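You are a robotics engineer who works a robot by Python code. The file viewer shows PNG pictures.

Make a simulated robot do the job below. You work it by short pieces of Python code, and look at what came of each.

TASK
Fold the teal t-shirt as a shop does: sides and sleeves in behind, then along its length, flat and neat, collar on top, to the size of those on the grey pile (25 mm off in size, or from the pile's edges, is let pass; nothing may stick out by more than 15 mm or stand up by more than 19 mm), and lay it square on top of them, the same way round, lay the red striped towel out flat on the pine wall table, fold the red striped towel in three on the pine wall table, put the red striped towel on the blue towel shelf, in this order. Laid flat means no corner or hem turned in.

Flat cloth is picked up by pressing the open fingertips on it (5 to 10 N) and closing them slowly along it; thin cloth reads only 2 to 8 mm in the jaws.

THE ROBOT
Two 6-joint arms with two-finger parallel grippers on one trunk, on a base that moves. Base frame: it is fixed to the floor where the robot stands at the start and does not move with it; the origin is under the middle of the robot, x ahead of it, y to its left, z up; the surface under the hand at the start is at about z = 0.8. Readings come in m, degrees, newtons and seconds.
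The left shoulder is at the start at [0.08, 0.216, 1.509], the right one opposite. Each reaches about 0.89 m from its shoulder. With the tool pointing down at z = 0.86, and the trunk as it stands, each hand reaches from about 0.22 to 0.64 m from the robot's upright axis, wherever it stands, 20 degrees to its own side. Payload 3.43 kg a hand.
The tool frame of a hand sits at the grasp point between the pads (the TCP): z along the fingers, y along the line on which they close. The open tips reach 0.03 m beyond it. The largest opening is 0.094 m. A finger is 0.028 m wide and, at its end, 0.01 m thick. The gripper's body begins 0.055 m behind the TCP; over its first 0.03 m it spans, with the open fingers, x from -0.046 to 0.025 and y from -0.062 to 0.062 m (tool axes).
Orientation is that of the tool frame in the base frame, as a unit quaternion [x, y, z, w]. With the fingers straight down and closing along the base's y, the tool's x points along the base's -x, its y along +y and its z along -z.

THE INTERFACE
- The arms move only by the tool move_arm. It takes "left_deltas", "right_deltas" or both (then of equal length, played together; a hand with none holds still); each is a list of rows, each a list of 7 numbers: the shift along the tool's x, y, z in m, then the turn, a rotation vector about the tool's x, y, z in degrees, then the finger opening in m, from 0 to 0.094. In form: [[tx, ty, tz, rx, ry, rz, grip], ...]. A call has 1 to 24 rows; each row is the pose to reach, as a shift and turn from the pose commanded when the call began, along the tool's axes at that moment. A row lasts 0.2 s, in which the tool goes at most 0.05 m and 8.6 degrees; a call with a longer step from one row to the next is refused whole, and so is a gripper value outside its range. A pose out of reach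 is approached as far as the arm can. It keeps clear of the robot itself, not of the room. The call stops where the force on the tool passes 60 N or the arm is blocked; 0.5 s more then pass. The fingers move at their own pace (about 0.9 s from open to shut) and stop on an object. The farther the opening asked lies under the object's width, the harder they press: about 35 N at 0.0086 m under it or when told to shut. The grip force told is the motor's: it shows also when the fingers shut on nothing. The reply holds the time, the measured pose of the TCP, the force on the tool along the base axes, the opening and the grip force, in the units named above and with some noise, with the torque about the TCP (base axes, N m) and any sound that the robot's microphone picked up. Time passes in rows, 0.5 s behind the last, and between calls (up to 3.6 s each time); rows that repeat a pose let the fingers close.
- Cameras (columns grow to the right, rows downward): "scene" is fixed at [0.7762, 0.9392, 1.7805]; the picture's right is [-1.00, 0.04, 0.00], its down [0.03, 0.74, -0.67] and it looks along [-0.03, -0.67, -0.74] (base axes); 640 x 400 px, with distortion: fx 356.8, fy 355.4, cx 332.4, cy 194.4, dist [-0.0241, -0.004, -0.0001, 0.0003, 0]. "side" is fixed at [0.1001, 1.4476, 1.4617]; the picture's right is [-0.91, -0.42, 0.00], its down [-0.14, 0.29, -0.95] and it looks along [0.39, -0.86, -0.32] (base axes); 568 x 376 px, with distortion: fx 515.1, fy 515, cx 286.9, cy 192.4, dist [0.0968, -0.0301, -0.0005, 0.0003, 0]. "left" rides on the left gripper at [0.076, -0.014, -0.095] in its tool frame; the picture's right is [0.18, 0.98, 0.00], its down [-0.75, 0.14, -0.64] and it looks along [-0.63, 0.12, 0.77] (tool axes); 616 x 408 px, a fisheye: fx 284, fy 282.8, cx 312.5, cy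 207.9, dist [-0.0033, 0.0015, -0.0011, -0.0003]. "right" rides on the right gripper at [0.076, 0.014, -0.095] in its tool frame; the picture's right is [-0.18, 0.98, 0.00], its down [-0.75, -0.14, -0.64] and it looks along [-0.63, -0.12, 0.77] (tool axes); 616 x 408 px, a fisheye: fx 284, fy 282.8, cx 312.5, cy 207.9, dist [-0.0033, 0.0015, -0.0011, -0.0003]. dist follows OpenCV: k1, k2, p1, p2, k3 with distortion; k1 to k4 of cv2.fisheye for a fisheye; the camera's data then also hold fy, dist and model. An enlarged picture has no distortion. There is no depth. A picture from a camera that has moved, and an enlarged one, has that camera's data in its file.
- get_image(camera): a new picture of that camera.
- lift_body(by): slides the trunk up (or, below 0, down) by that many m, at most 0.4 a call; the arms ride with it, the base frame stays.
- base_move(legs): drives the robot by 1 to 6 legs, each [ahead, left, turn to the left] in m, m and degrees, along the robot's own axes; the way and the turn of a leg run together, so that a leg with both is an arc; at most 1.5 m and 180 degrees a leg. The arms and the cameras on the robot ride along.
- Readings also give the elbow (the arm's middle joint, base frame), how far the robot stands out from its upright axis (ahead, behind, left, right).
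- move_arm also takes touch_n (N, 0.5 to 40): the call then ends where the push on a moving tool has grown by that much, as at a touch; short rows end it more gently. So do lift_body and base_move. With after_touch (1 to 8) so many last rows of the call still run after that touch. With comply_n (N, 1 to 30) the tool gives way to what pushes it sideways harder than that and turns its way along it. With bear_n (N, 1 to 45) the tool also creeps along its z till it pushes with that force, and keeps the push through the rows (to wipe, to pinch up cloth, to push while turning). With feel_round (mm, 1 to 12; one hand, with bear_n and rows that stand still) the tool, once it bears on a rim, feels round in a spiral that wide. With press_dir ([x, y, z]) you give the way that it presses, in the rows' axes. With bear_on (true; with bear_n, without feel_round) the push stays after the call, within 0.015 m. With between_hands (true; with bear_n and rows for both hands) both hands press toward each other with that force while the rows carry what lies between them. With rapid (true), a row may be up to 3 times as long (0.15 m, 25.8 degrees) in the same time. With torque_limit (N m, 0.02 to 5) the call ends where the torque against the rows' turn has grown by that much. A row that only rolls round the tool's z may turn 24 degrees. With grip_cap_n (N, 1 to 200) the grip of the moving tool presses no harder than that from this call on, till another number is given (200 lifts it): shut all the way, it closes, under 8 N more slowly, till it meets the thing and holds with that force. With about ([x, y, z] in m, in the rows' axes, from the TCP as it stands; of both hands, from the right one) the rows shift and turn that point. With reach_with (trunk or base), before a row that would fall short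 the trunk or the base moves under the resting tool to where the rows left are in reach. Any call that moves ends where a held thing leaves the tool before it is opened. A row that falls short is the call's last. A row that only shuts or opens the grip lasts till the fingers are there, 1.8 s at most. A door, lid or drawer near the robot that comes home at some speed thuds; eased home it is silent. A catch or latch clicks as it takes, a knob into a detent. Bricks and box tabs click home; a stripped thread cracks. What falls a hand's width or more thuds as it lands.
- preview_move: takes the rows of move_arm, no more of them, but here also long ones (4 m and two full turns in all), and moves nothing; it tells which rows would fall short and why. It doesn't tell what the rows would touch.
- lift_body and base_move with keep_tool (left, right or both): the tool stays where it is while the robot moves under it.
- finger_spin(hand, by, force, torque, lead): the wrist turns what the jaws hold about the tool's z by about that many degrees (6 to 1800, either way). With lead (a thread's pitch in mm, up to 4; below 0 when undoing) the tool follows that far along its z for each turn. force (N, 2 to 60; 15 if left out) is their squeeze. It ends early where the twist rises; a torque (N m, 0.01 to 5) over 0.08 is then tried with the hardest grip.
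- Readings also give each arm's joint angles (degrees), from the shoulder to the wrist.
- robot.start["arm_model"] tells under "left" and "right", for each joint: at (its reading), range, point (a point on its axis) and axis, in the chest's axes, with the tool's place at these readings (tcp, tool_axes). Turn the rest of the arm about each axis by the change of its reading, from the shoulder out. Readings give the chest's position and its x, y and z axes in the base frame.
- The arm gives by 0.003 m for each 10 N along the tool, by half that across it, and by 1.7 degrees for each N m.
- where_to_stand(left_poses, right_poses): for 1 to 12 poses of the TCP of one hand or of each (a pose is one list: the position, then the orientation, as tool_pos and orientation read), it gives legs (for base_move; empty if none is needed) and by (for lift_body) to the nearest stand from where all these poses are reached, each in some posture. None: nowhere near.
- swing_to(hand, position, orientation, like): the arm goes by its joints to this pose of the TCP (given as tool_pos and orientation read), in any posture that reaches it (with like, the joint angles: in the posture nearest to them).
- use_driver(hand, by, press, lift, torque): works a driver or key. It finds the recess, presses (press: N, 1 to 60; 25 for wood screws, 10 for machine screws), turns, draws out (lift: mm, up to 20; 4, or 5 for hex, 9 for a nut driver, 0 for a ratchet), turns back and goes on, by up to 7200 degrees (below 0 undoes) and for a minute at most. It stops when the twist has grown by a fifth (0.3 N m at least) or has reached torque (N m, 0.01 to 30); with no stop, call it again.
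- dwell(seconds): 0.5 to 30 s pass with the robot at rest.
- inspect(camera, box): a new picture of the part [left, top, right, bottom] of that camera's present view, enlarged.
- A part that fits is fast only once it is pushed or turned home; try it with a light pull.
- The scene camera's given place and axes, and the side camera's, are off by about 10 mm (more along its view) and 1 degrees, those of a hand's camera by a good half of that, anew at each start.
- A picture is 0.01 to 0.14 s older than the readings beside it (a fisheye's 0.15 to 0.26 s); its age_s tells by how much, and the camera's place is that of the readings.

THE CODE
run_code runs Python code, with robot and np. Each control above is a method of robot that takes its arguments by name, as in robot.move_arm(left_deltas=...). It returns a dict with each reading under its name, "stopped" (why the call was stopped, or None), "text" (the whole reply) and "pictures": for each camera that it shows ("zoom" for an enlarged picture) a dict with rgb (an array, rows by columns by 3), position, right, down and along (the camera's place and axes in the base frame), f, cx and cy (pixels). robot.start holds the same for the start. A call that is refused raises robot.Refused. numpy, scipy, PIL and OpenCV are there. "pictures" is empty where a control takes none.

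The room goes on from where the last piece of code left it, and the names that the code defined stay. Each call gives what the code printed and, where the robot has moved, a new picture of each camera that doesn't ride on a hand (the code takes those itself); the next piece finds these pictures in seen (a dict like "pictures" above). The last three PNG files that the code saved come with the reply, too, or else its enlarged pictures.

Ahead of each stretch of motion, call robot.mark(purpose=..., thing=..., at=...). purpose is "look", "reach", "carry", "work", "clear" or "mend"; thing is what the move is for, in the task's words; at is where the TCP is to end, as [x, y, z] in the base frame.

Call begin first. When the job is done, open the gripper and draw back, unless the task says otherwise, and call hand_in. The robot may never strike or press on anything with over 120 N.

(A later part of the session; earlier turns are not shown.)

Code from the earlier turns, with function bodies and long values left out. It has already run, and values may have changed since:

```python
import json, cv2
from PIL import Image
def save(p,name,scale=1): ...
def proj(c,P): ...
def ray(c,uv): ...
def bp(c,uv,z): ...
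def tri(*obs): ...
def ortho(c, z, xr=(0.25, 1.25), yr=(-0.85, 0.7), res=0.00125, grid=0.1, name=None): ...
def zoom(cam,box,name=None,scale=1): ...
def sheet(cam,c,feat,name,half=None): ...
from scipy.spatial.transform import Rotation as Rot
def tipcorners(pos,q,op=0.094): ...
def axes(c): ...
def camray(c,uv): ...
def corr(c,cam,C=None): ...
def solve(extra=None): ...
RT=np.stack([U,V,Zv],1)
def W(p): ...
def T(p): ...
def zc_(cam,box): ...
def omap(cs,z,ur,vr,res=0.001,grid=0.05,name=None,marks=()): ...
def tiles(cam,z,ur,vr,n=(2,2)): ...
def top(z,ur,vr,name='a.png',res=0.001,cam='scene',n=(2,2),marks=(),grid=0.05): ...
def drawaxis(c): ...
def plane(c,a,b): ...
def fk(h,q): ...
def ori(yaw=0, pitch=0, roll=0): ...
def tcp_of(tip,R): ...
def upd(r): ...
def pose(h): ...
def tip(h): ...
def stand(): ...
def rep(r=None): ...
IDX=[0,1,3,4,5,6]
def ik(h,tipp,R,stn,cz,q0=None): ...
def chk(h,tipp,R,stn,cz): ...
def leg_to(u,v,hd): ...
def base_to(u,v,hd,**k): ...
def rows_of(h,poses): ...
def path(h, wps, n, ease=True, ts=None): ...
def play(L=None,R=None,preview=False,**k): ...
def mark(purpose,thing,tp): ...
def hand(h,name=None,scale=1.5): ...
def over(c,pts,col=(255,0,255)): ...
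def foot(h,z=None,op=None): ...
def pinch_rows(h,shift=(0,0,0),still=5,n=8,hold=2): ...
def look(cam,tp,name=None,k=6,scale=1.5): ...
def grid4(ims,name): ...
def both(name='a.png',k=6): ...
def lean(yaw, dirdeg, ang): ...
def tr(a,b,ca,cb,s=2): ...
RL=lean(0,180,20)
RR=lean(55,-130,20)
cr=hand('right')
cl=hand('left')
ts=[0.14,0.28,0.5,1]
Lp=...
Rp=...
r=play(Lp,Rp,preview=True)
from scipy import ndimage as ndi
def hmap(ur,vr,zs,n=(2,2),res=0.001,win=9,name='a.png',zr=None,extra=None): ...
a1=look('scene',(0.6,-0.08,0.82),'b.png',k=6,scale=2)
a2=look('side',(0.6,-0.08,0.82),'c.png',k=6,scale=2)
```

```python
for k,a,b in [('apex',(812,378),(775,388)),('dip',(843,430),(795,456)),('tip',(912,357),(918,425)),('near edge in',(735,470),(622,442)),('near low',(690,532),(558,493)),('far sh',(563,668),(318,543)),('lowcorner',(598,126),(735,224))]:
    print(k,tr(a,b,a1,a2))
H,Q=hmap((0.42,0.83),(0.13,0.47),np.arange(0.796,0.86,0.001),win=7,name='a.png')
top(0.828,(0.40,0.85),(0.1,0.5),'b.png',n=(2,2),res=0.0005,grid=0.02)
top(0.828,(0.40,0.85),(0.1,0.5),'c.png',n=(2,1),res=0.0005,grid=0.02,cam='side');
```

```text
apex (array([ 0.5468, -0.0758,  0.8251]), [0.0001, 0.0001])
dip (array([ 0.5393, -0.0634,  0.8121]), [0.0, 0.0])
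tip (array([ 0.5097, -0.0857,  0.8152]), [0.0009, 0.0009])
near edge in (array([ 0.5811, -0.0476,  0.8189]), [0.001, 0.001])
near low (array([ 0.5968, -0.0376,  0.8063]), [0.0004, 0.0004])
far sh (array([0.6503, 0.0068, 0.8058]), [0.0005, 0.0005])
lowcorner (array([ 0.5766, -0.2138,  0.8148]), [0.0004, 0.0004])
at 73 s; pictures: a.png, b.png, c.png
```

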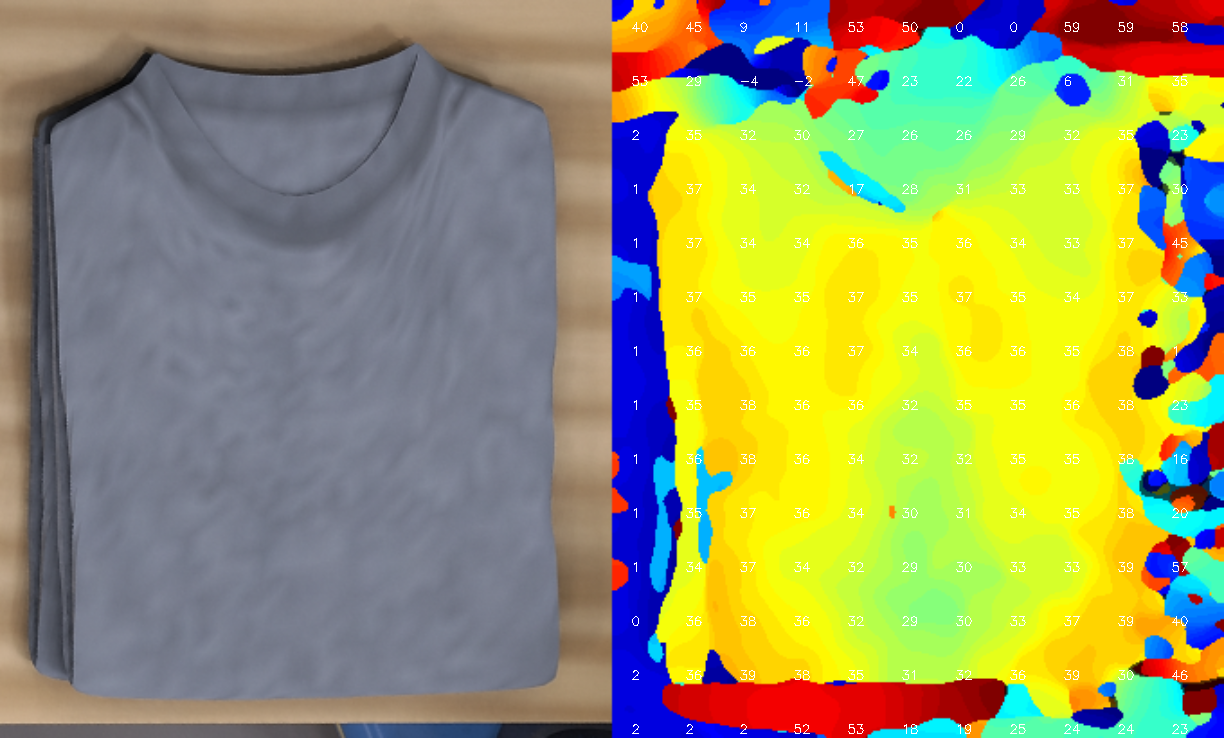

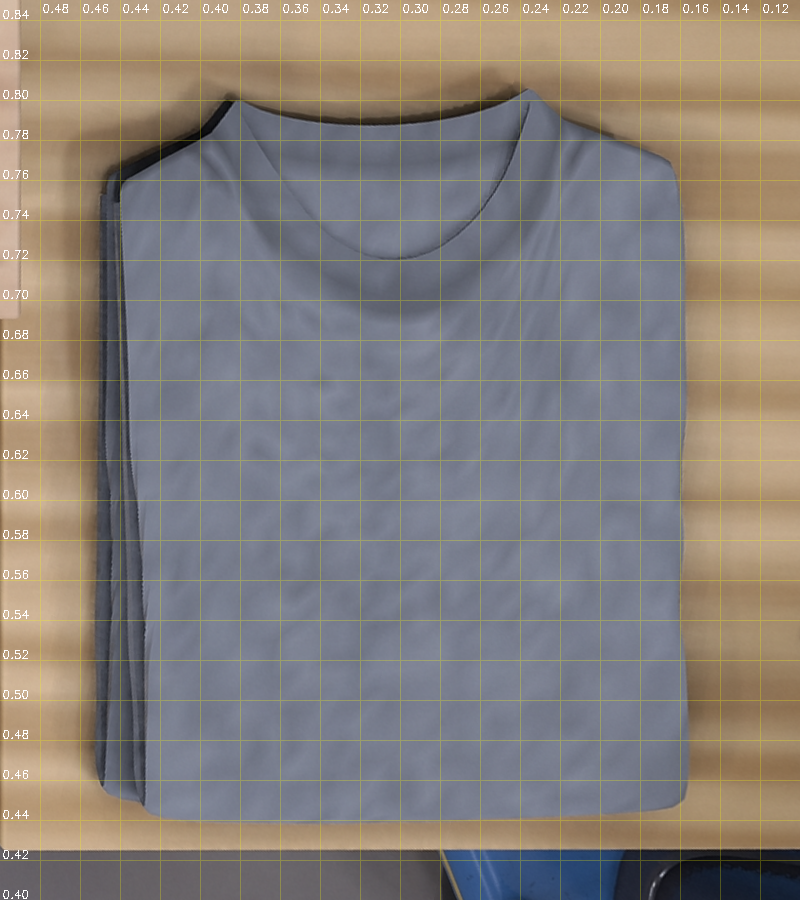

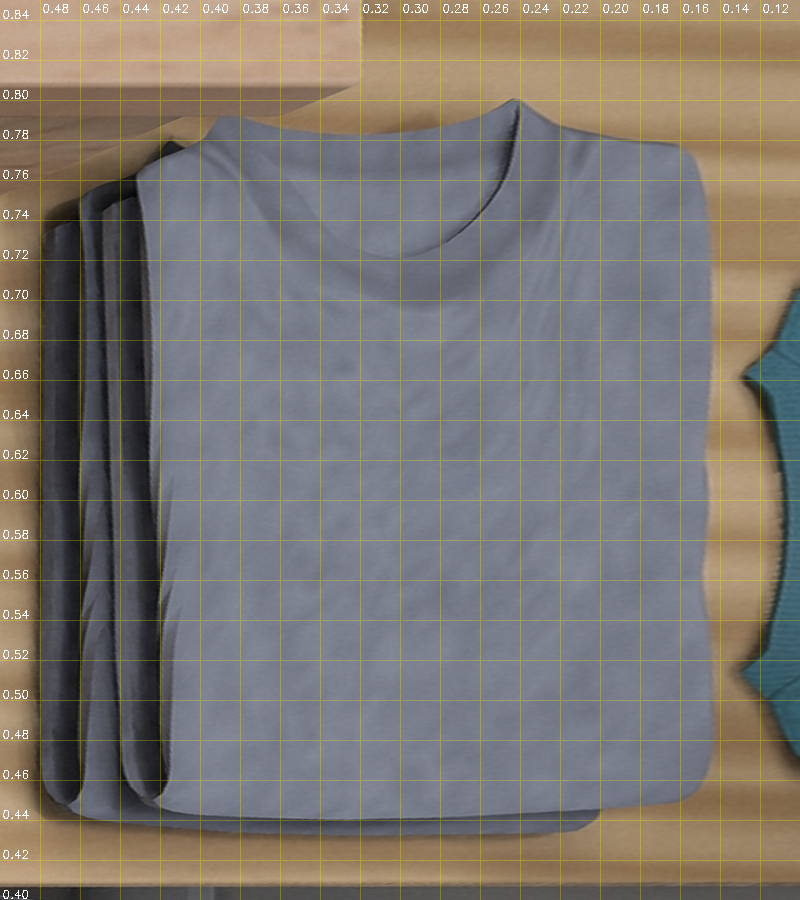

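```python
def segd(a,b,c,d):
    t=np.linspace(0,1,14)[:,None];P=a+(b-a)*t;Q_=c+(d-c)*t
    return np.linalg.norm(P[:,None]-Q_[None],axis=2).min()
def caps(h,tp,R,pts):
    tp=np.asarray(tp,float);Rt=RT.T@R;x,y,z=Rt.T
    return [(pts[1],pts[3],0.065),(pts[3],pts[5],0.05),(pts[5],tp-0.16*z,0.047),(tp-0.115*z+0.035*y,tp-0.115*z-0.035*y,0.038),(tp-0.17*z,tp-0.13*z+0.085*x,0.024),(tp,tp-0.08*z,0.02)]
def chk2(L,R,stn,cz,tag=''):
    ql,el,pl=ik('left',L[0],L[1],stn,cz);qr,er,pr=ik('right',R[0],R[1],stn,cz)
    A=caps('left',L[0],L[1],pl);B=caps('right',R[0],R[1],pr)
    g=min((segd(a[0],a[1],b[0],b[1])-a[2]-b[2],i,j) for i,a in enumerate(A) for j,b in enumerate(B))
    print(tag,'err %.1f %.1f'%(el,er),'gap %.3f'%g[0],g[1:],np.round(ql[IDX]).astype(int),np.round(qr[IDX]).astype(int),'elb z %.2f %.2f'%(pl[3][2],pr[3][2]))
for hd,v0,cz in ((-50,-0.15,1.32),(-60,-0.14,1.32),(-55,-0.15,1.36)):
    print(hd,v0,cz);s1=(0.19,v0,hd);s2=(0.19,v0+0.27,hd)
    chk2(((0.702,-0.598,0.805),lean(-90,90,8)),((0.487,-0.598,0.805),lean(-90,90,8)),s1,cz,'pinch')
    chk2(((0.686,-0.458,0.955),lean(-90,90,22)),((0.503,-0.458,0.955),lean(-90,90,22)),s1,cz,'up   ')
    chk2(((0.686,-0.11,0.89),lean(-115,75,30)),((0.503,-0.11,0.89),lean(-65,105,30)),s2,cz,'mid  ')
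    chk2(((0.686,-0.04,0.835),lean(-150,60,38)),((0.503,-0.04,0.835),lean(-30,120,38)),s2,cz,'end  ')
    chk2(((0.74,0.05,0.825),lean(-140,50,20)),((0.45,0.05,0.825),lean(-40,130,20)),s2,cz,'brush')
    chk2(((0.69,-0.275,0.805),lean(0,-90,10)),((0.50,-0.275,0.805),lean(0,-90,10)),s2,cz,'spine')
```

```text
-50 -0.15 1.32
pinch err 0.0 0.0 gap 0.069 (3, 3) [ -9  39  54   4 -86 -31] [ -22   18   87   -7 -102   61] elb z 1.06 0.99
up    err 0.0 38.0 gap 0.034 (1, 4) [   3   18  114   16 -115  -34] [ -48   15  113  -28 -115   71] elb z 0.99 0.98
mid   err 0.0 0.0 gap 0.051 (0, 4) [  18    6  115   30 -108  -70] [ -62   12  107  -33 -113   62] elb z 0.96 0.97
end   err 0.0 0.0 gap -0.015 (0, 1) [  32    3  105   40 -111 -118] [ -75    6  100  -39 -100   46] elb z 0.96 0.96
brush err 14.0 0.0 gap -0.018 (0, 1) [  37    6  104   20 -115 -119] [ -81    5  107  -21 -107   64] elb z 0.96 0.96
spine err 0.0 0.0 gap 0.038 (4, 2) [-11  42  48  -5 -99  61] [ -21   22   82    9 -108  -27] elb z 1.07 1.00
-60 -0.14 1.32
pinch err 0.0 0.0 gap 0.069 (3, 3) [  2  32  65   4 -90 -31] [-31  26  76  -7 -98  60] elb z 1.03 1.01
up    err 6.1 25.2 gap 0.028 (1, 4) [  15   14  120   17 -115  -35] [ -54   22  104  -27 -115   69] elb z 0.98 1.00
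mid   err 0.0 0.0 gap 0.036 (0, 4) [  31    2  119   31 -110  -72] [ -67   16  102  -32 -109   59] elb z 0.96 0.98
end   err 0.0 0.0 gap -0.037 (0, 1) [  46    0  108   40 -114 -121] [-79   9  97 -37 -96  41] elb z 0.96 0.97
brush err 20.0 0.0 gap -0.038 (0, 3) [  51    3  108   20 -115 -123] [ -84    7  105  -20 -105   58] elb z 0.96 0.96
spine err 0.0 0.0 gap 0.038 (4, 2) [  -1   35   61   -5 -104   60] [ -30   30   69    9 -104  -29] elb z 1.04 1.02
-55 -0.15 1.36
pinch err 0.0 0.0 gap 0.069 (3, 3) [ -4  35  53   4 -81 -32] [-27  21  76  -7 -93  61] elb z 1.09 1.04
up    err 0.0 13.0 gap 0.034 (1, 4) [  10   12  114   16 -110  -37] [ -51   18  104  -25 -115   73] elb z 1.01 1.03
mid   err 0.0 0.0 gap 0.037 (1, 1) [  25    1  113   30 -103  -75] [ -65   12   99  -31 -106   65] elb z 1.00 1.01
end   err 0.0 0.0 gap -0.029 (0, 1) [  40    0  100   39 -108 -125] [-78   7  92 -38 -93  48] elb z 1.00 1.01
brush err 0.0 0.0 gap -0.023 (0, 1) [  45    5   99   19 -114 -124] [ -83    5  100  -20 -100   64] elb z 1.00 1.00
spine err 0.0 0.0 gap 0.038 (4, 2) [ -6  38  47  -5 -94  61] [ -26   25   70    9 -100  -28] elb z 1.10 1.05
at 73 s; pictures: none, as the robot has not moved
```

```python
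def ev(L,R,stn,cz):
    ql,el,pl=ik('left',L[0],L[1],stn,cz);qr,er,pr=ik('right',R[0],R[1],stn,cz)
    A=caps('left',L[0],L[1],pl);B=caps('right',R[0],R[1],pr)
    g=min(segd(a[0],a[1],b[0],b[1])-a[2]-b[2] for a in A for b in B)
    return max(el,er),g,min(ql[3],qr[3])
END=[(((0.686,-0.04,0.835),lean(-150,60,36)),((0.503,-0.04,0.835),lean(-30,120,36))),(((0.73,0.05,0.825),lean(-130,60,12)),((0.46,0.05,0.825),lean(-50,120,12)))]
SP=(((0.69,-0.275,0.805),lean(0,-90,8)),((0.50,-0.275,0.805),lean(0,-90,8)))
for hd in (-25,-35,-45):
  for u0 in (0.13,0.19):
    for v0 in (0.12,0.18,0.24):
      for cz in (1.34,1.42):
        o=[ev(*p,(u0,v0,hd),cz) for p in END+[SP]]
        print(hd,u0,v0,cz,' | '.join('e%.0f g%.3f el%.0f'%x for x in o))
```

```text
-25 0.13 0.12 1.34 e0 g0.016 el72 | e0 g0.012 el78 | e64 g0.038 el14
-25 0.13 0.12 1.42 e0 g0.042 el54 | e0 g0.018 el63 | e93 g0.038 el14
-25 0.13 0.18 1.34 e0 g0.050 el64 | e0 g0.042 el71 | e99 g0.038 el14
-25 0.13 0.18 1.42 e0 g0.082 el42 | e0 g0.055 el54 | e127 g0.038 el14
-25 0.13 0.24 1.34 e0 g0.082 el51 | e0 g0.071 el61 | e136 g0.038 el14
-25 0.13 0.24 1.42 e3 g0.136 el14 | e0 g0.094 el40 | e164 g0.038 el14
-25 0.19 0.12 1.34 e0 g0.035 el86 | e0 g0.029 el92 | e43 g0.038 el14
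-25 0.19 0.12 1.42 e0 g0.043 el70 | e0 g0.026 el78 | e71 g0.038 el14
-25 0.19 0.18 1.34 e0 g0.068 el79 | e0 g0.064 el85 | e79 g0.038 el14
-25 0.19 0.18 1.42 e0 g0.079 el62 | e0 g0.063 el71 | e107 g0.038 el14
-25 0.19 0.24 1.34 e0 g0.098 el69 | e0 g0.092 el76 | e116 g0.038 el14
-25 0.19 0.24 1.42 e0 g0.115 el49 | e0 g0.097 el61 | e144 g0.038 el14
-35 0.13 0.12 1.34 e0 g0.005 el81 | e0 g-0.000 el87 | e38 g0.038 el14
-35 0.13 0.12 1.42 e0 g0.020 el65 | e0 g0.000 el73 | e66 g0.038 el14
-35 0.13 0.18 1.34 e0 g0.040 el75 | e0 g0.036 el81 | e72 g0.038 el14
-35 0.13 0.18 1.42 e0 g0.058 el57 | e0 g0.038 el67 | e100 g0.038 el14
-35 0.13 0.24 1.34 e0 g0.071 el66 | e0 g0.065 el73 | e108 g0.038 el14
-35 0.13 0.24 1.42 e0 g0.096 el45 | e0 g0.074 el57 | e136 g0.038 el14
-35 0.19 0.12 1.34 e0 g0.022 el94 | e0 g0.014 el99 | e17 g0.038 el14
-35 0.19 0.12 1.42 e0 g0.027 el79 | e0 g0.012 el86 | e46 g0.038 el14
-35 0.19 0.18 1.34 e0 g0.061 el88 | e0 g0.055 el94 | e52 g0.038 el14
-35 0.19 0.18 1.42 e0 g0.066 el73 | e0 g0.052 el80 | e80 g0.038 el14
-35 0.19 0.24 1.34 e0 g0.093 el80 | e0 g0.089 el86 | e89 g0.038 el14
-35 0.19 0.24 1.42 e0 g0.102 el63 | e0 g0.088 el72 | e117 g0.038 el14
-45 0.13 0.12 1.34 e0 g-0.012 el88 | e0 g-0.020 el92 | e11 g0.038 el14
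-45 0.13 0.12 1.42 e0 g-0.002 el73 | e0 g-0.021 el79 | e40 g0.038 el14
-45 0.13 0.18 1.34 e0 g0.027 el83 | e0 g0.021 el89 | e45 g0.038 el14
-45 0.13 0.18 1.42 e0 g0.037 el68 | e0 g0.020 el76 | e73 g0.038 el14
-45 0.13 0.24 1.34 e0 g0.060 el76 | e0 g0.056 el83 | e80 g0.038 el14
-45 0.13 0.24 1.42 e0 g0.074 el59 | e0 g0.057 el68 | e108 g0.038 el14
-45 0.19 0.12 1.34 e0 g0.003 el100 | e0 g-0.007 el103 | e0 g0.038 el35
-45 0.19 0.12 1.42 e0 g0.007 el86 | e0 g-0.008 el91 | e20 g0.038 el14
-45 0.19 0.18 1.34 e0 g0.046 el95 | e0 g0.038 el101 | e25 g0.038 el14
-45 0.19 0.18 1.42 e0 g0.050 el81 | e0 g0.036 el88 | e54 g0.038 el14
-45 0.19 0.24 1.34 e0 g0.083 el88 | e0 g0.078 el94 | e62 g0.038 el14
-45 0.19 0.24 1.42 e0 g0.087 el73 | e0 g0.075 el81 | e90 g0.038 el14
at 73 s; pictures: none, as the robot has not moved
```

```python
def ride(tp,R,sfrom,sto):
    # pose that the hand has at stand sto if it has (tp,R) at stand sfrom
    a=np.radians(sto[2]-sfrom[2]);Rz=Rot.from_euler('z',a).as_matrix()
    p=Rz@(np.asarray(tp,float)-[sfrom[0],sfrom[1],0])+[sto[0],sto[1],0]
    return p,Rz@R
s1=(0.2,-0.165,-38)
PL=((0.697,-0.596,0.805),lean(-90,90,9));PR=((0.492,-0.596,0.805),lean(-90,90,9))
chk2(PL,PR,s1,1.319,'pinch')
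chk2(((0.681,-0.53,0.935),lean(-90,90,22)),((0.508,-0.53,0.935),lean(-90,90,22)),s1,1.38,'up')
aL=ride((0.69,-0.585,0.875),lean(-90,90,13),s1,stand());aR=ride((0.485,-0.585,0.875),lean(-90,90,13),s1,stand())
print(aL[0],aR[0]);chk2(aL,aR,stand(),1.319)
Lp=path('left',[((0.51,-0.11,0.875),lean(-8,175,18),0.038),((0.66,-0.2,0.90),lean(-35,150,18),0.042),(aL[0],aL[1],0.042)],20,ts=[0.2,0.6,1])
Rp=path('right',[((0.615,-0.625,0.86),lean(40,-140,17),0.02),((0.635,-0.55,0.882),lean(-10,170,15),0.042),(aR[0],aR[1],0.042)],20,ts=[0.2,0.6,1])
r=play(Lp,Rp,preview=True)
```

```text
pinch err 0.0 0.0 gap 0.059 (3, 3) [-22  45  43   5 -80 -31] [ -12    9  101   -8 -105   62] elb z 1.09 0.97
up err 0.0 0.0 gap 0.027 (3, 3) [-16  24  88  13 -94 -33] [ -29    8  112  -24 -114   70] elb z 1.06 1.03
[ 0.8305863  -0.38021731  0.875     ] [ 0.65340996 -0.4833364   0.875     ]
 err 0.0 3.8 gap 0.059 (3, 3) [-21  38  67   7 -94 -30] [ -15    9  113  -13 -115   61] elb z 1.06 0.97
left hand would fall short: row 4, 5, 6 (row 4: joint 3 at its end (1 is at the shoulder); short by 0.011 m and 1.0 degrees; another posture of the arm reaches the last pose; with reach_with the robot looks for a place from which the rows are in reach)
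right hand would fall short: row 20 (row 20: joint 5 at its end (1 is at the shoulder); short by 0.005 m and 4.0 degrees; the last pose is in reach with the trunk moved by 0.05 m; with reach_with the robot looks for a place from which the rows are in reach)
at 73 s; pictures: scene, side
```

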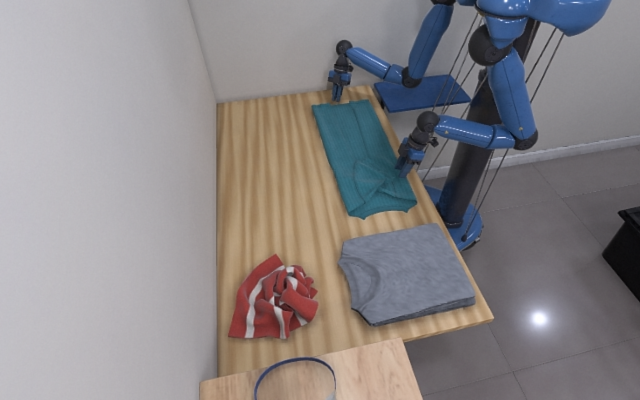

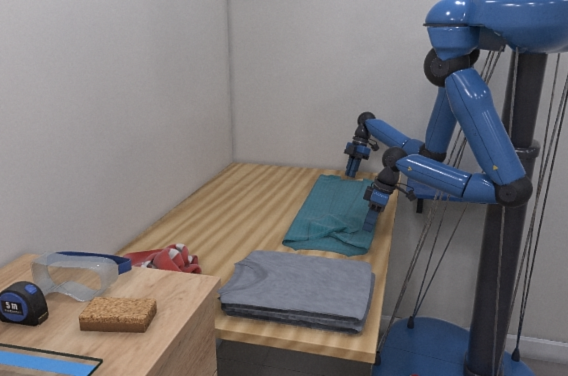

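```python
s1=(0.2,-0.175,-38)
chk2(PL,PR,s1,1.349,'pinch')
mark('reach','teal t-shirt',(0.697,-0.596,0.805))
r=upd(robot.lift_body(by=0.03));rep(r)
aL=ride((0.69,-0.585,0.87),lean(-90,90,13),s1,stand());aR=ride((0.485,-0.585,0.87),lean(-90,90,13),s1,stand())
Lp=path('left',[((0.53,-0.12,0.878),lean(-10,175,19),0.038),((0.67,-0.21,0.89),lean(-35,150,18),0.042),(aL[0],aL[1],0.042)],19,ts=[0.2,0.6,1])
Rp=path('right',[((0.617,-0.62,0.865),lean(38,-140,18),0.02),((0.635,-0.55,0.877),lean(-10,170,16),0.042),(aR[0],aR[1],0.042)],19,ts=[0.2,0.6,1])
r=play(Lp,Rp,preview=True)
if 'every row' in r['text']:
    play(Lp,Rp);base_to(*s1)
    cl=hand('left');cr=hand('right')
    omap(cl,0.81,(0.42,0.78),(-0.7,-0.45),0.0005,0.02,'a.png',foot('left',0.81));omap(cr,0.81,(0.42,0.78),(-0.7,-0.45),0.0005,0.02,'b.png',foot('right',0.81))
```

```text
pinch err 0.0 0.0 gap 0.059 (3, 3) [-21  44  39   5 -75 -32] [ -13    7   97   -8 -101   64] elb z 1.11 0.99
left tip [ 0.4856 -0.0999  0.8509] z [ 0.29 -0.   -0.96] open 0.0353 gf 0.1 F [1.2, 2.4, 2.8] q [-10.7, -39.1, 0.0, 141.5, -5.2, -86.4, 18.3]
right tip [ 0.6122 -0.6332  0.8432] z [ 0.22  0.27 -0.94] open 0.0118 gf 0.1 F [0.2, 0.6, 0.1] q [25.3, 4.6, 0.0, 105.4, 21.0, -106.7, -81.7]
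stand [ 0.196 -0.264 -7.8  ] chest z 1.3483 t 74.2
every row is in reach
left tip [ 0.8249 -0.3717  0.8713] z [ 0.11 -0.2  -0.97] open 0.0412 gf 0.0 F [0.6, 1.6, 1.0] q [-20.1, 35.6, 0.0, 65.6, 7.0, -90.1, -31.1]
right tip [ 0.6488 -0.4745  0.8708] z [ 0.11 -0.2  -0.97] open 0.0418 gf 0.1 F [0.1, -1.9, -0.8] q [-17.2, 6.9, 0.0, 109.2, -13.2, -111.0, 63.7]
stand [ 0.196 -0.264 -7.8  ] chest z 1.3483 t 78.5
left tip [ 0.6914 -0.5844  0.8704] z [-0.   -0.23 -0.97] open 0.0412 gf 0.1 F [1.6, -0.1, 1.6] q [-20.1, 35.5, 0.0, 65.6, 6.9, -90.0, -31.0]
right tip [ 0.487  -0.5855  0.8703] z [-0.   -0.23 -0.97] open 0.0418 gf 0.1 F [-0.4, -0.4, -0.5] q [-17.1, 6.9, 0.0, 109.2, -13.2, -110.9, 63.7]
stand [  0.203  -0.178 -38.3  ] chest z 1.3483 t 80.4
at 80 s; pictures: scene, side, a.png, b.png
```

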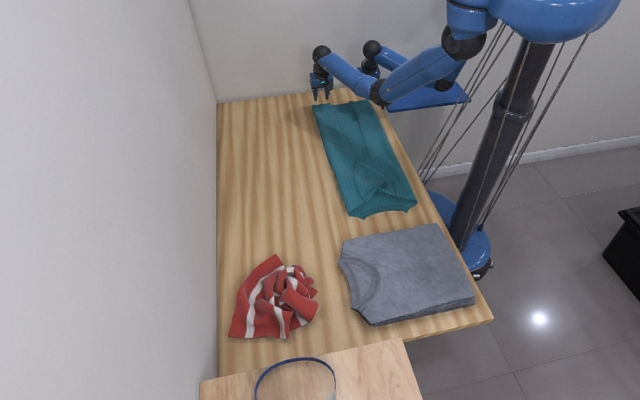

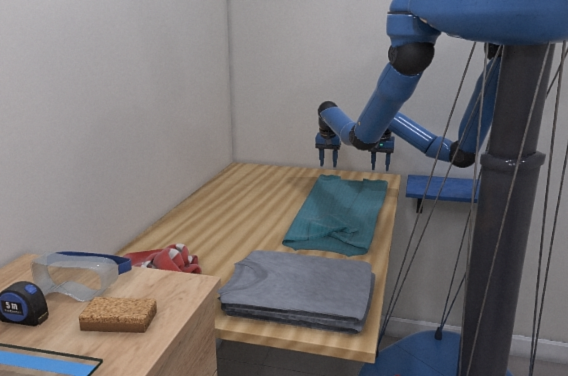

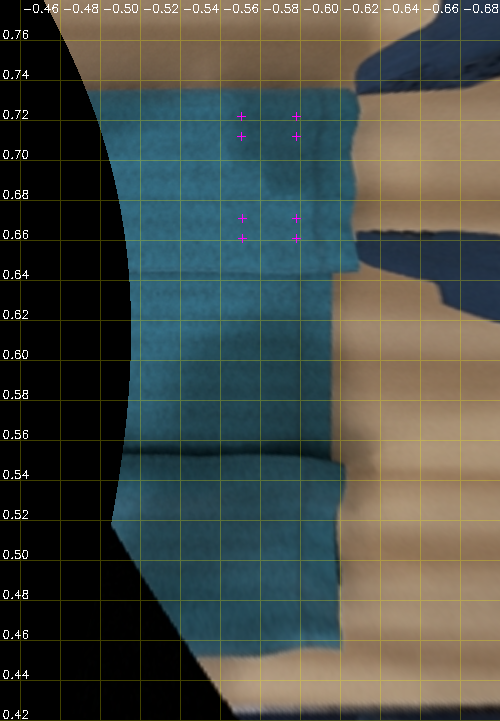

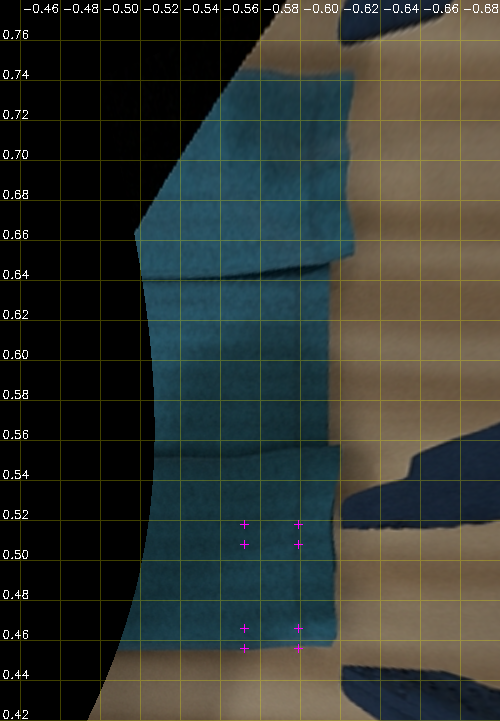

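```python
Rg=lean(-90,90,7)
Lp=path('left',[((0.697,-0.598,0.84),lean(-90,90,9),0.044),((0.697,-0.598,0.813),Rg,0.044)],6);Rp=path('right',[((0.493,-0.598,0.84),lean(-90,90,9),0.044),((0.493,-0.598,0.813),Rg,0.044)],6)
r=play(Lp+[((0.697,-0.598,0.80),Rg,0.044)],Rp+[((0.493,-0.598,0.80),Rg,0.044)],preview=True)
if 'every row' in r['text']:
    play(Lp,Rp)
    r=play(pinch_rows('left',(-0.015,0,0),still=5,hold=3),pinch_rows('right',(0.015,0,0),still=5,hold=3),bear_n=8)
    cl=hand('left');cr=hand('right');save(np.hstack([cl['rgb'],cr['rgb']]),'c.png');both('a.png')
```

```text
every row is in reach
left tip [ 0.6971 -0.5972  0.8135] z [ 0.   -0.12 -0.99] open 0.0441 gf 0.1 F [0.5, 1.5, 3.4] q [-21.6, 45.2, 0.0, 38.3, 3.6, -77.5, -30.8]
right tip [ 0.4928 -0.5972  0.8133] z [ 0.   -0.13 -0.99] open 0.0447 gf 0.1 F [0.1, -1.3, -0.4] q [-12.5, 7.6, 0.0, 98.5, -6.5, -102.7, 62.7]
stand [  0.203  -0.178 -38.3  ] chest z 1.3483 t 82.4
left tip [ 0.6816 -0.5985  0.8067] z [ 0.01 -0.13 -0.99] open 0.0061 gf 3.8 F [1.8, 2.8, 7.6] q [-23.1, 43.5, 0.0, 40.3, 3.2, -77.3, -29.2]
right tip [ 0.5072 -0.598   0.8056] z [-0.   -0.12 -0.99] open 0.0067 gf 3.8 F [-2.9, -1.1, 7.6] q [-13.3, 10.0, 0.0, 93.9, -6.7, -101.1, 63.8]
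stand [  0.203  -0.178 -38.3  ] chest z 1.3483 t 85.8
at 86 s; pictures: scene, side, c.png, a.png
```

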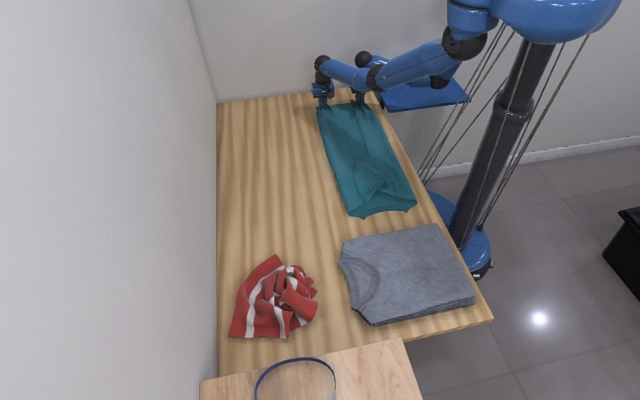

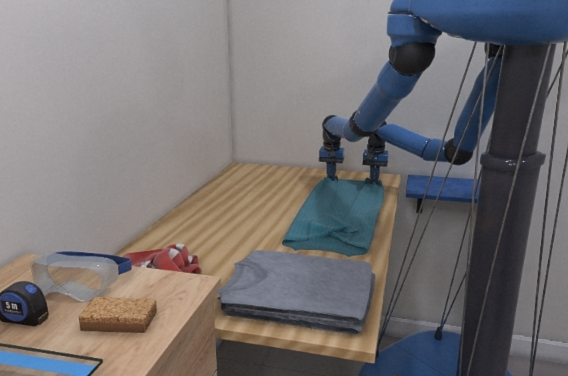

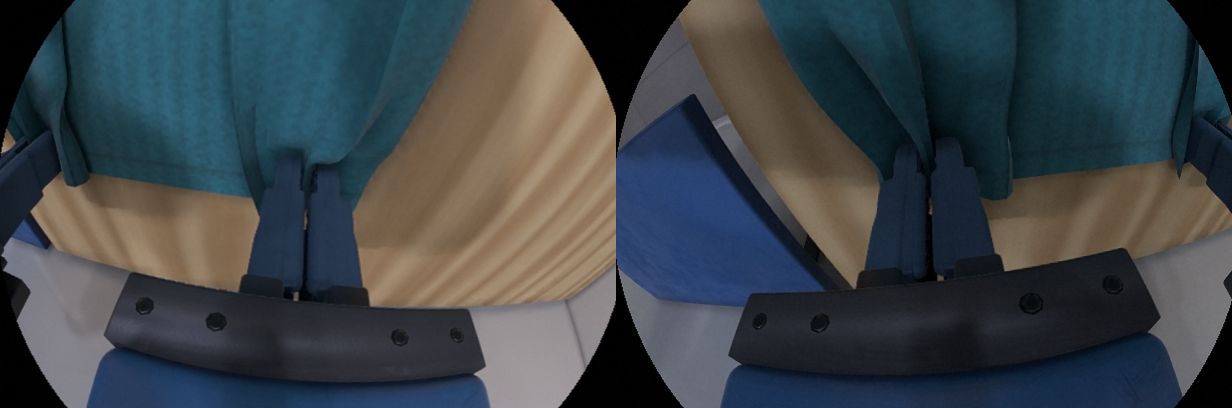

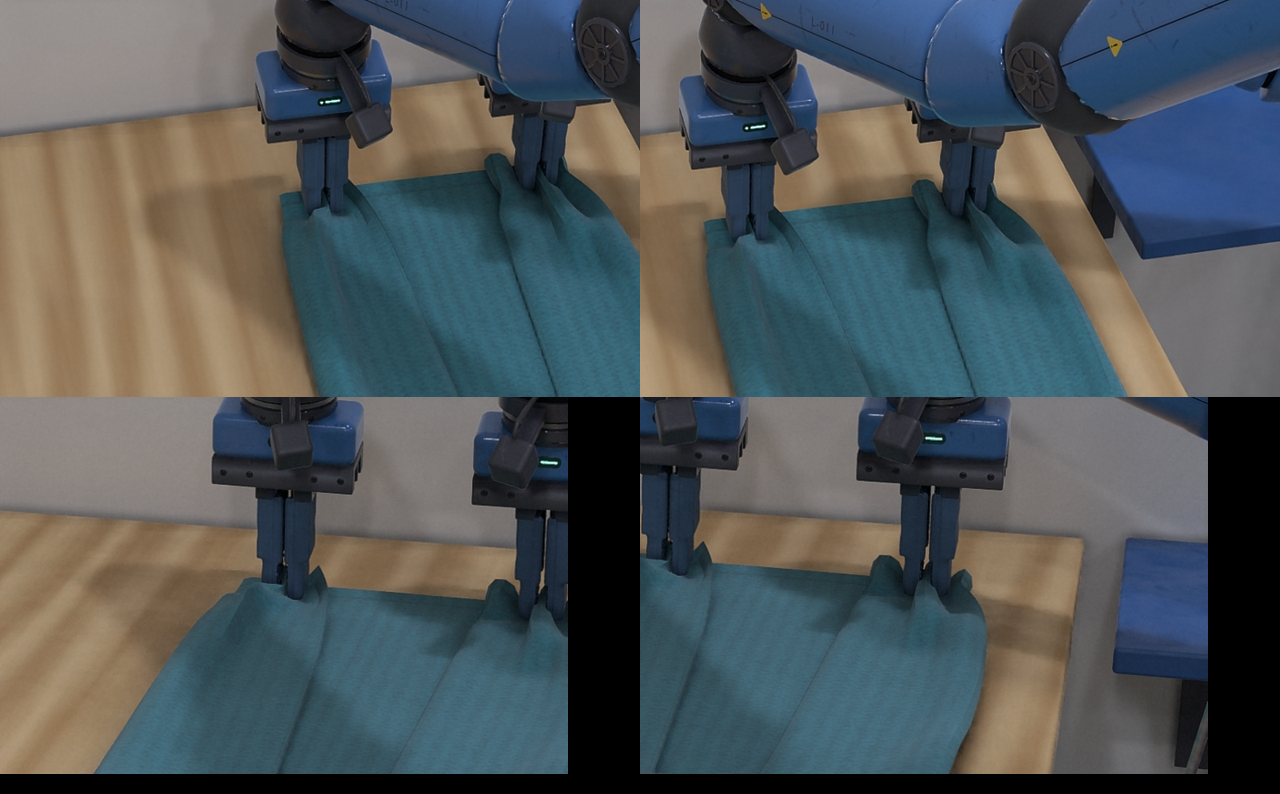

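```python
mark('work','teal t-shirt',(0.682,-0.04,0.835))
r=upd(robot.lift_body(by=0.04));rep(r)
cl=hand('left');cr=hand('right');save(np.hstack([cl['rgb'],cr['rgb']]),'c.png');both('a.png')
```

```text
left tip [ 0.6812 -0.5982  0.8444] z [-0.   -0.12 -0.99] open 0.0038 gf 34.9 F [0.6, 1.2, 2.3] q [-22.9, 43.7, 0.0, 39.5, 3.6, -77.2, -29.4]
right tip [ 0.5076 -0.5981  0.8421] z [-0.   -0.12 -0.99] open 0.0038 gf 35.5 F [-0.2, 0.8, -2.1] q [-13.2, 9.8, 0.0, 93.7, -6.5, -100.5, 63.8]
stand [  0.203  -0.178 -38.3  ] chest z 1.3881 t 87.3
at 87 s; pictures: scene, side, c.png, a.png
```

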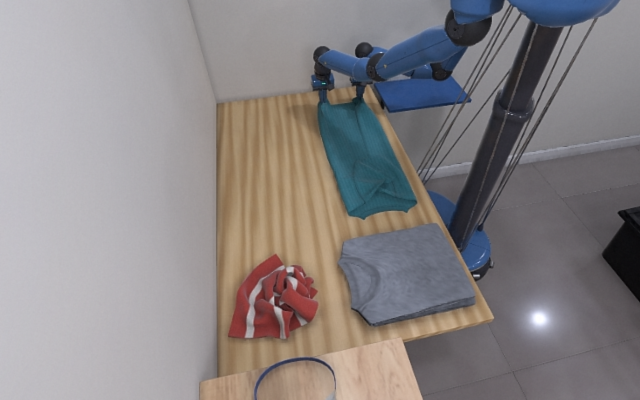

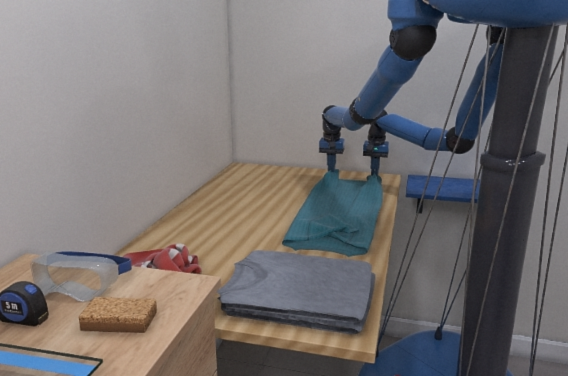

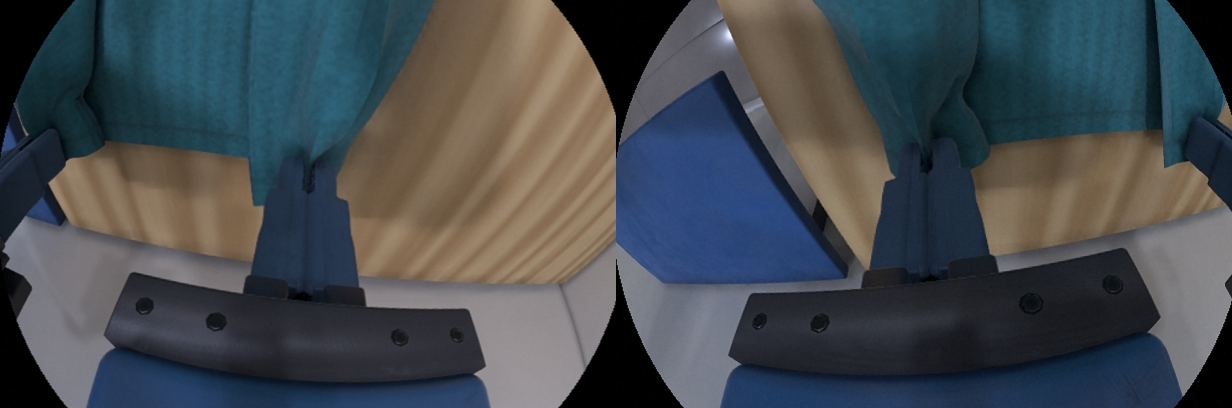

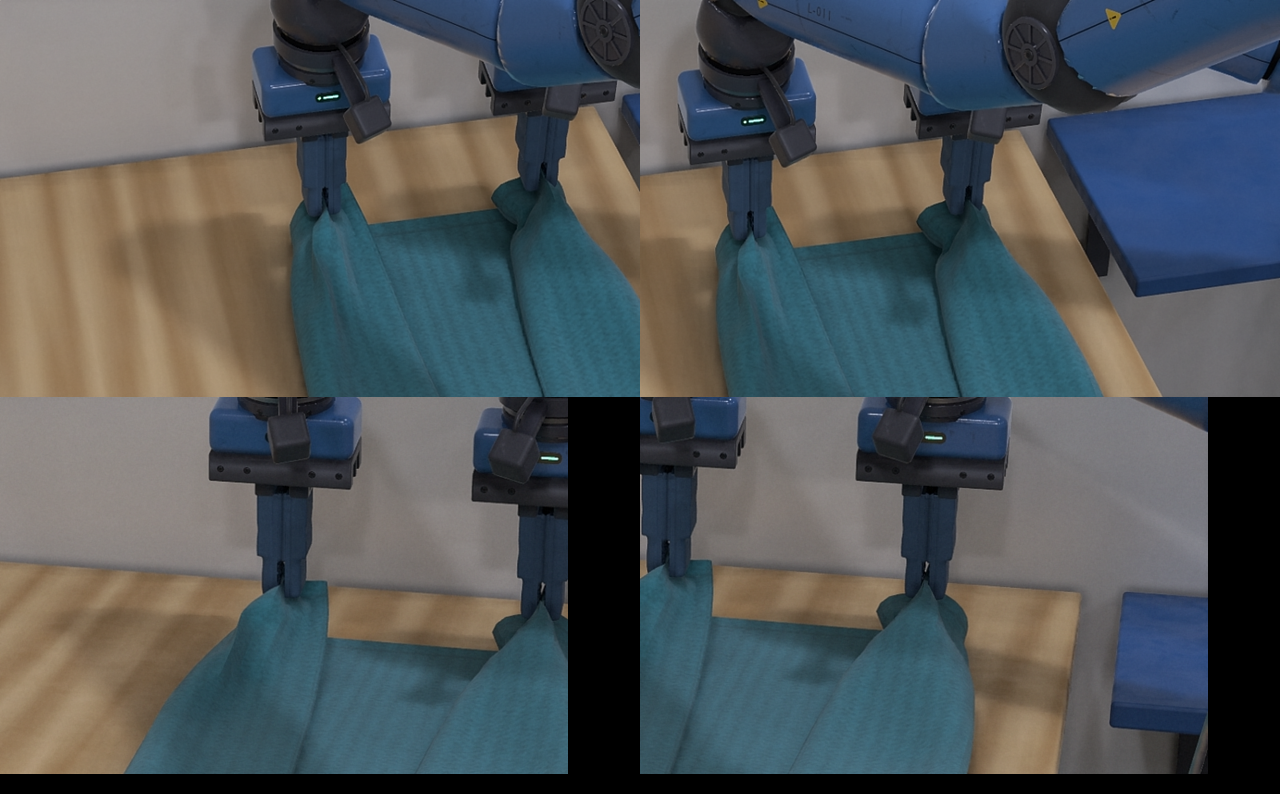

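```python
mark('mend','teal t-shirt',(0.697,-0.598,0.807))
r=upd(robot.lift_body(by=-0.034));rep(r)
def unpinch(h,shift,g,still=3,n=7):
    p=tip(h);R=pose(h)[1];o=[(p,R,0)]*still
    for i in range(1,n+1): o.append((p+np.array(shift)*i/n,R,0.004+(g-0.004)*i/n))
    return o+[o[-1]]
r=play(unpinch('left',(0.015,0,0),0.04),unpinch('right',(-0.015,0,0),0.04),bear_n=4)
Lp=path('left',[(tip('left')+[0,0,0.02],Rg,0.042),((0.712,-0.597,0.845),lean(-90,70,8),0.042)],5)
Rp=path('right',[(tip('right')+[0,0,0.02],Rg,0.042),((0.478,-0.597,0.845),lean(-90,110,8),0.042)],5)
play(Lp,Rp)
cl=hand('left');cr=hand('right')
omap(cl,0.81,(0.42,0.78),(-0.7,-0.45),0.0005,0.02,'a.png',foot('left',0.81));omap(cr,0.81,(0.42,0.78),(-0.7,-0.45),0.0005,0.02,'b.png',foot('right',0.81))
both('c.png')
```

```text
left tip [ 0.6814 -0.5981  0.811 ] z [-0.   -0.12 -0.99] open 0.0038 gf 35.2 F [0.9, -0.2, 4.5] q [-22.9, 43.7, 0.0, 39.6, 3.6, -77.2, -29.4]
right tip [ 0.5081 -0.5982  0.809 ] z [-0.   -0.12 -0.99] open 0.0038 gf 35.0 F [0.7, 0.5, 1.9] q [-13.2, 9.9, 0.0, 93.7, -6.5, -100.6, 63.8]
stand [  0.203  -0.178 -38.3  ] chest z 1.3541 t 88.3
left tip [ 0.6965 -0.5984  0.8101] z [ 0.   -0.12 -0.99] open 0.0397 gf 0.1 F [0.2, 0.5, 3.7] q [-21.8, 46.2, 0.0, 34.7, 3.5, -74.7, -30.8]
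right tip [ 0.4938 -0.5988  0.8063] z [ 0.   -0.12 -0.99] open 0.0401 gf 0.0 F [2.4, 0.9, 3.2] q [-12.1, 7.7, 0.0, 96.1, -6.2, -100.5, 62.8]
stand [  0.203  -0.178 -38.3  ] chest z 1.3541 t 90.8
left tip [ 0.712  -0.5973  0.8451] z [-0.05 -0.13 -0.99] open 0.0426 gf 0.1 F [0.6, -0.6, 1.7] q [-19.3, 48.0, 0.0, 37.7, 6.6, -81.1, -33.4]
right tip [ 0.4775 -0.5965  0.8434] z [ 0.05 -0.14 -0.99] open 0.0401 gf 0.1 F [1.6, -0.6, -1.4] q [-11.3, 4.8, 0.0, 106.4, -6.1, -105.3, 61.5]
stand [  0.203  -0.178 -38.3  ] chest z 1.354 t 92.2
at 92 s; pictures: scene, side, a.png, b.png, c.png
```

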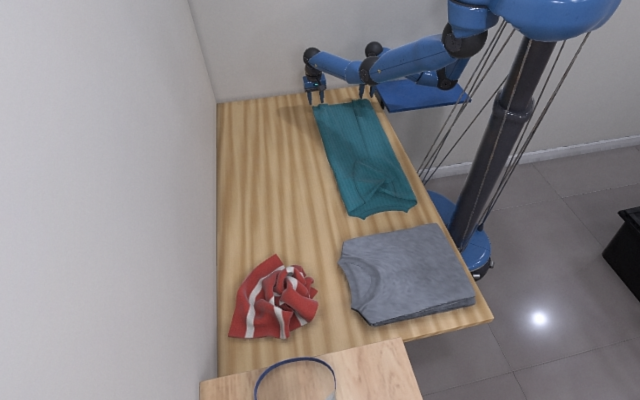

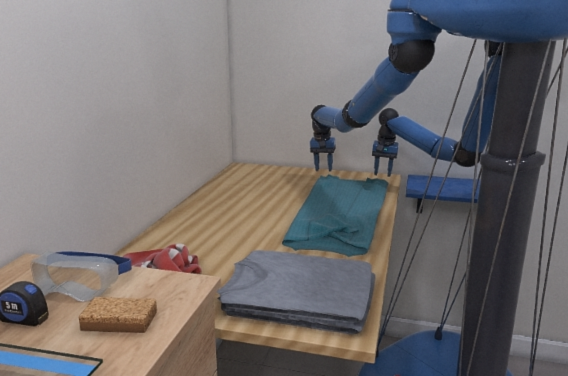

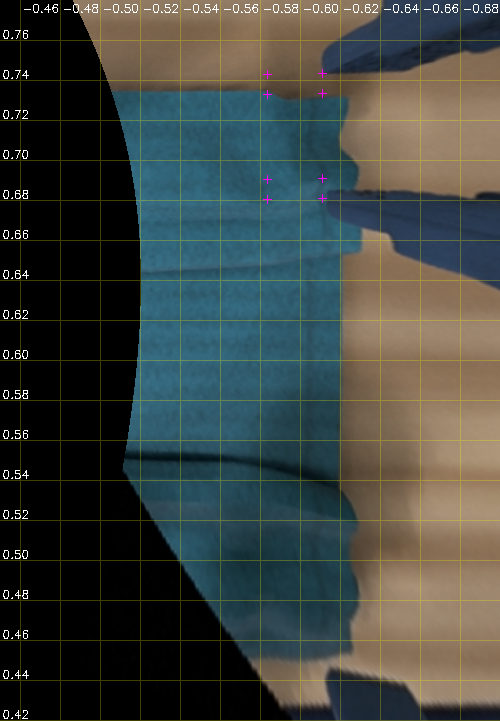

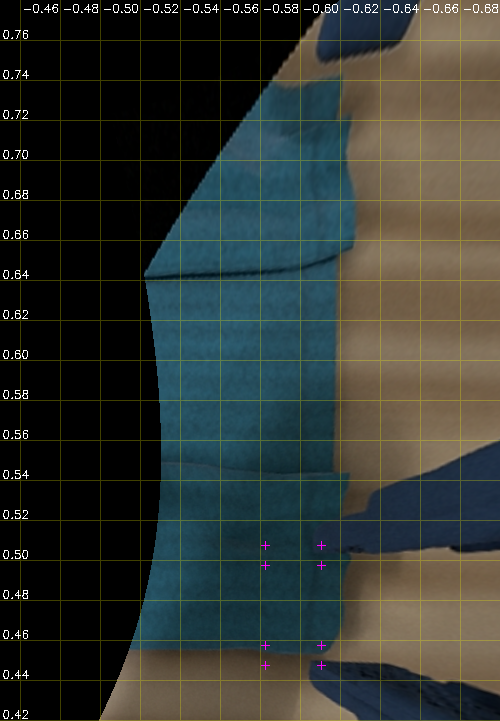

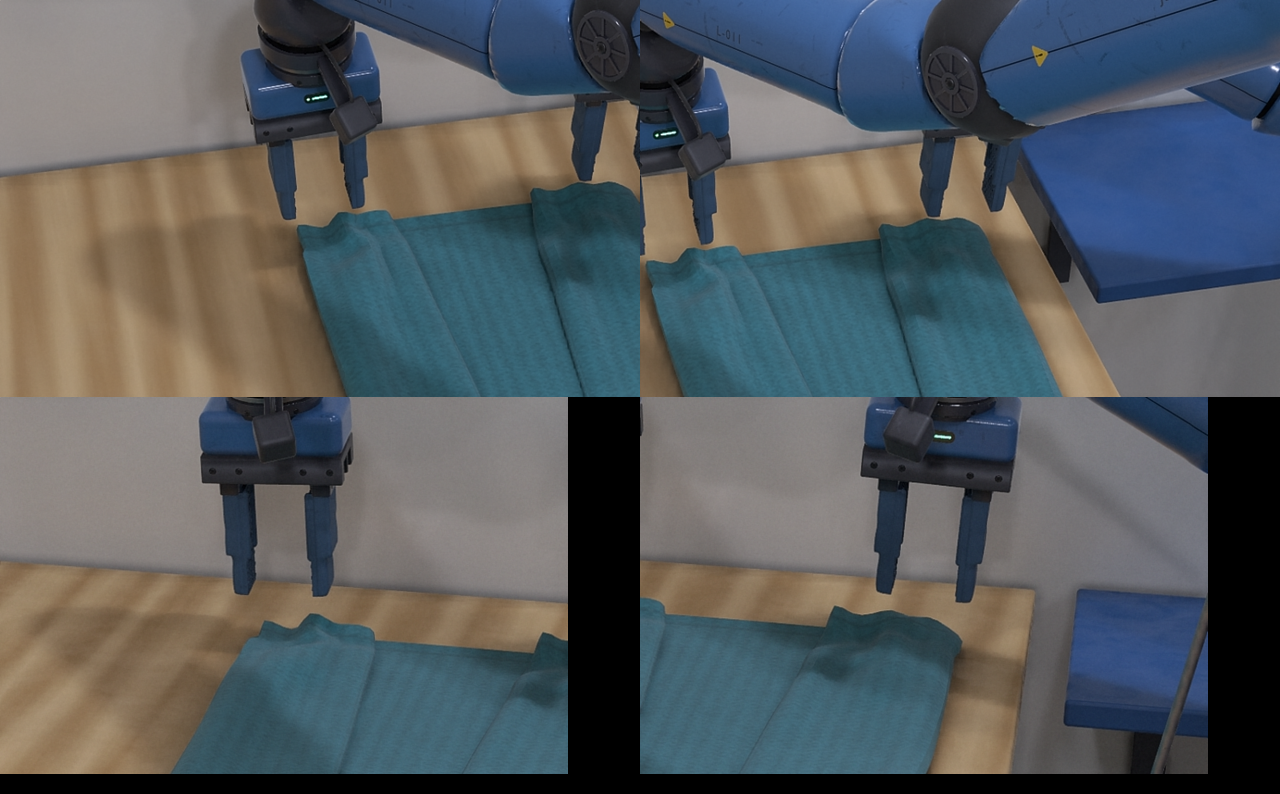

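```python
RgL=lean(-90,62,8.5);RgR=lean(-90,118,8.5)
Lp=path('left',[((0.723,-0.598,0.832),RgL,0.04),((0.723,-0.598,0.811),RgL,0.04)],5);Rp=path('right',[((0.465,-0.598,0.832),RgR,0.04),((0.465,-0.598,0.811),RgR,0.04)],5)
r=play(Lp+[((0.723,-0.598,0.798),RgL,0.04)],Rp+[((0.465,-0.598,0.798),RgR,0.04)],preview=True)
chk('left',(0.723,-0.598,0.798),RgL,stand(),1.354)
```

```text
left hand would fall short: row 4, 5, 6 (row 4: the arm is stretched; short by 0.006 m and 0.0 degrees; the last pose is in reach with the trunk moved by -0.05 m; with reach_with the robot looks for a place from which the rows are in reach)
left [ 0.723 -0.598  0.798] err 6.8 [-18  55  14   8 -64 -37] elbow [ 0.58 -0.32  1.18]
at 92 s; pictures: scene, side
```

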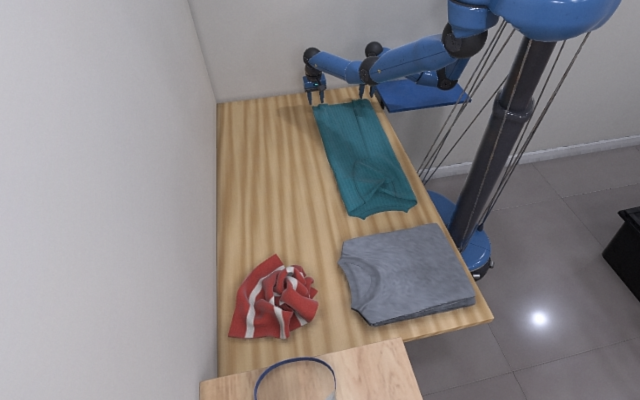

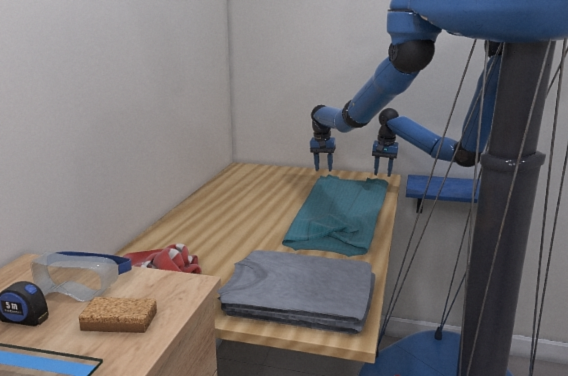

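```python
RgL=lean(-90,66,10);RgR=lean(-90,114,10)
chk2(((0.723,-0.598,0.798),RgL),((0.465,-0.598,0.798),RgR),stand(),1.321)
play(path('left',[((0.723,-0.598,0.845),RgL,0.04)],3),path('right',[((0.465,-0.598,0.845),RgR,0.04)],3))
r=upd(robot.lift_body(by=-0.034));rep(r)
r=play(pinch_rows('left',(-0.017,0,0),still=5,hold=3),pinch_rows('right',(0.017,0,0),still=5,hold=3),bear_n=8)
cl=hand('left');cr=hand('right');save(np.hstack([cl['rgb'],cr['rgb']]),'c.png');both('a.png')
```

```text
err 0.0 0.0 gap 0.128 (3, 3) [-18  49  32   9 -76 -36] [ -11    1  108   -6 -101   61] elb z 1.11 0.96
left tip [ 0.723  -0.5983  0.8448] z [-0.07 -0.15 -0.99] open 0.0397 gf 0.1 F [-0.1, -0.5, 1.5] q [-17.9, 49.4, 0.0, 34.8, 8.3, -78.9, -35.7]
right tip [ 0.4645 -0.5985  0.845 ] z [ 0.07 -0.15 -0.99] open 0.0401 gf 0.1 F [1.2, 0.2, -0.8] q [-10.2, 2.0, 0.0, 109.8, -6.1, -103.9, 60.2]
stand [  0.203  -0.178 -38.3  ] chest z 1.3541 t 93.4
left tip [ 0.723  -0.5978  0.8112] z [-0.06 -0.16 -0.99] open 0.0397 gf 0.1 F [1.2, 0.6, 1.8] q [-17.9, 49.3, 0.0, 34.9, 8.3, -79.0, -35.7]
right tip [ 0.4648 -0.5987  0.8111] z [ 0.07 -0.16 -0.99] open 0.0401 gf 0.0 F [0.5, -0.5, 0.1] q [-10.2, 2.1, 0.0, 109.7, -6.1, -103.8, 60.2]
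stand [  0.203  -0.178 -38.3  ] chest z 1.3201 t 94.5
left tip [ 0.7061 -0.5993  0.806 ] z [-0.06 -0.16 -0.98] open 0.0029 gf 34.9 F [3.3, 1.1, 7.8] q [-19.3, 46.7, 0.0, 38.8, 8.2, -79.8, -34.2]
right tip [ 0.4816 -0.5993  0.8054] z [ 0.07 -0.15 -0.99] open 0.0063 gf 5.8 F [-2.3, -0.6, 7.9] q [-11.2, 4.4, 0.0, 105.8, -6.2, -102.5, 61.2]
stand [  0.203  -0.178 -38.3  ] chest z 1.3201 t 97.9
at 98 s; pictures: scene, side, c.png, a.png
```

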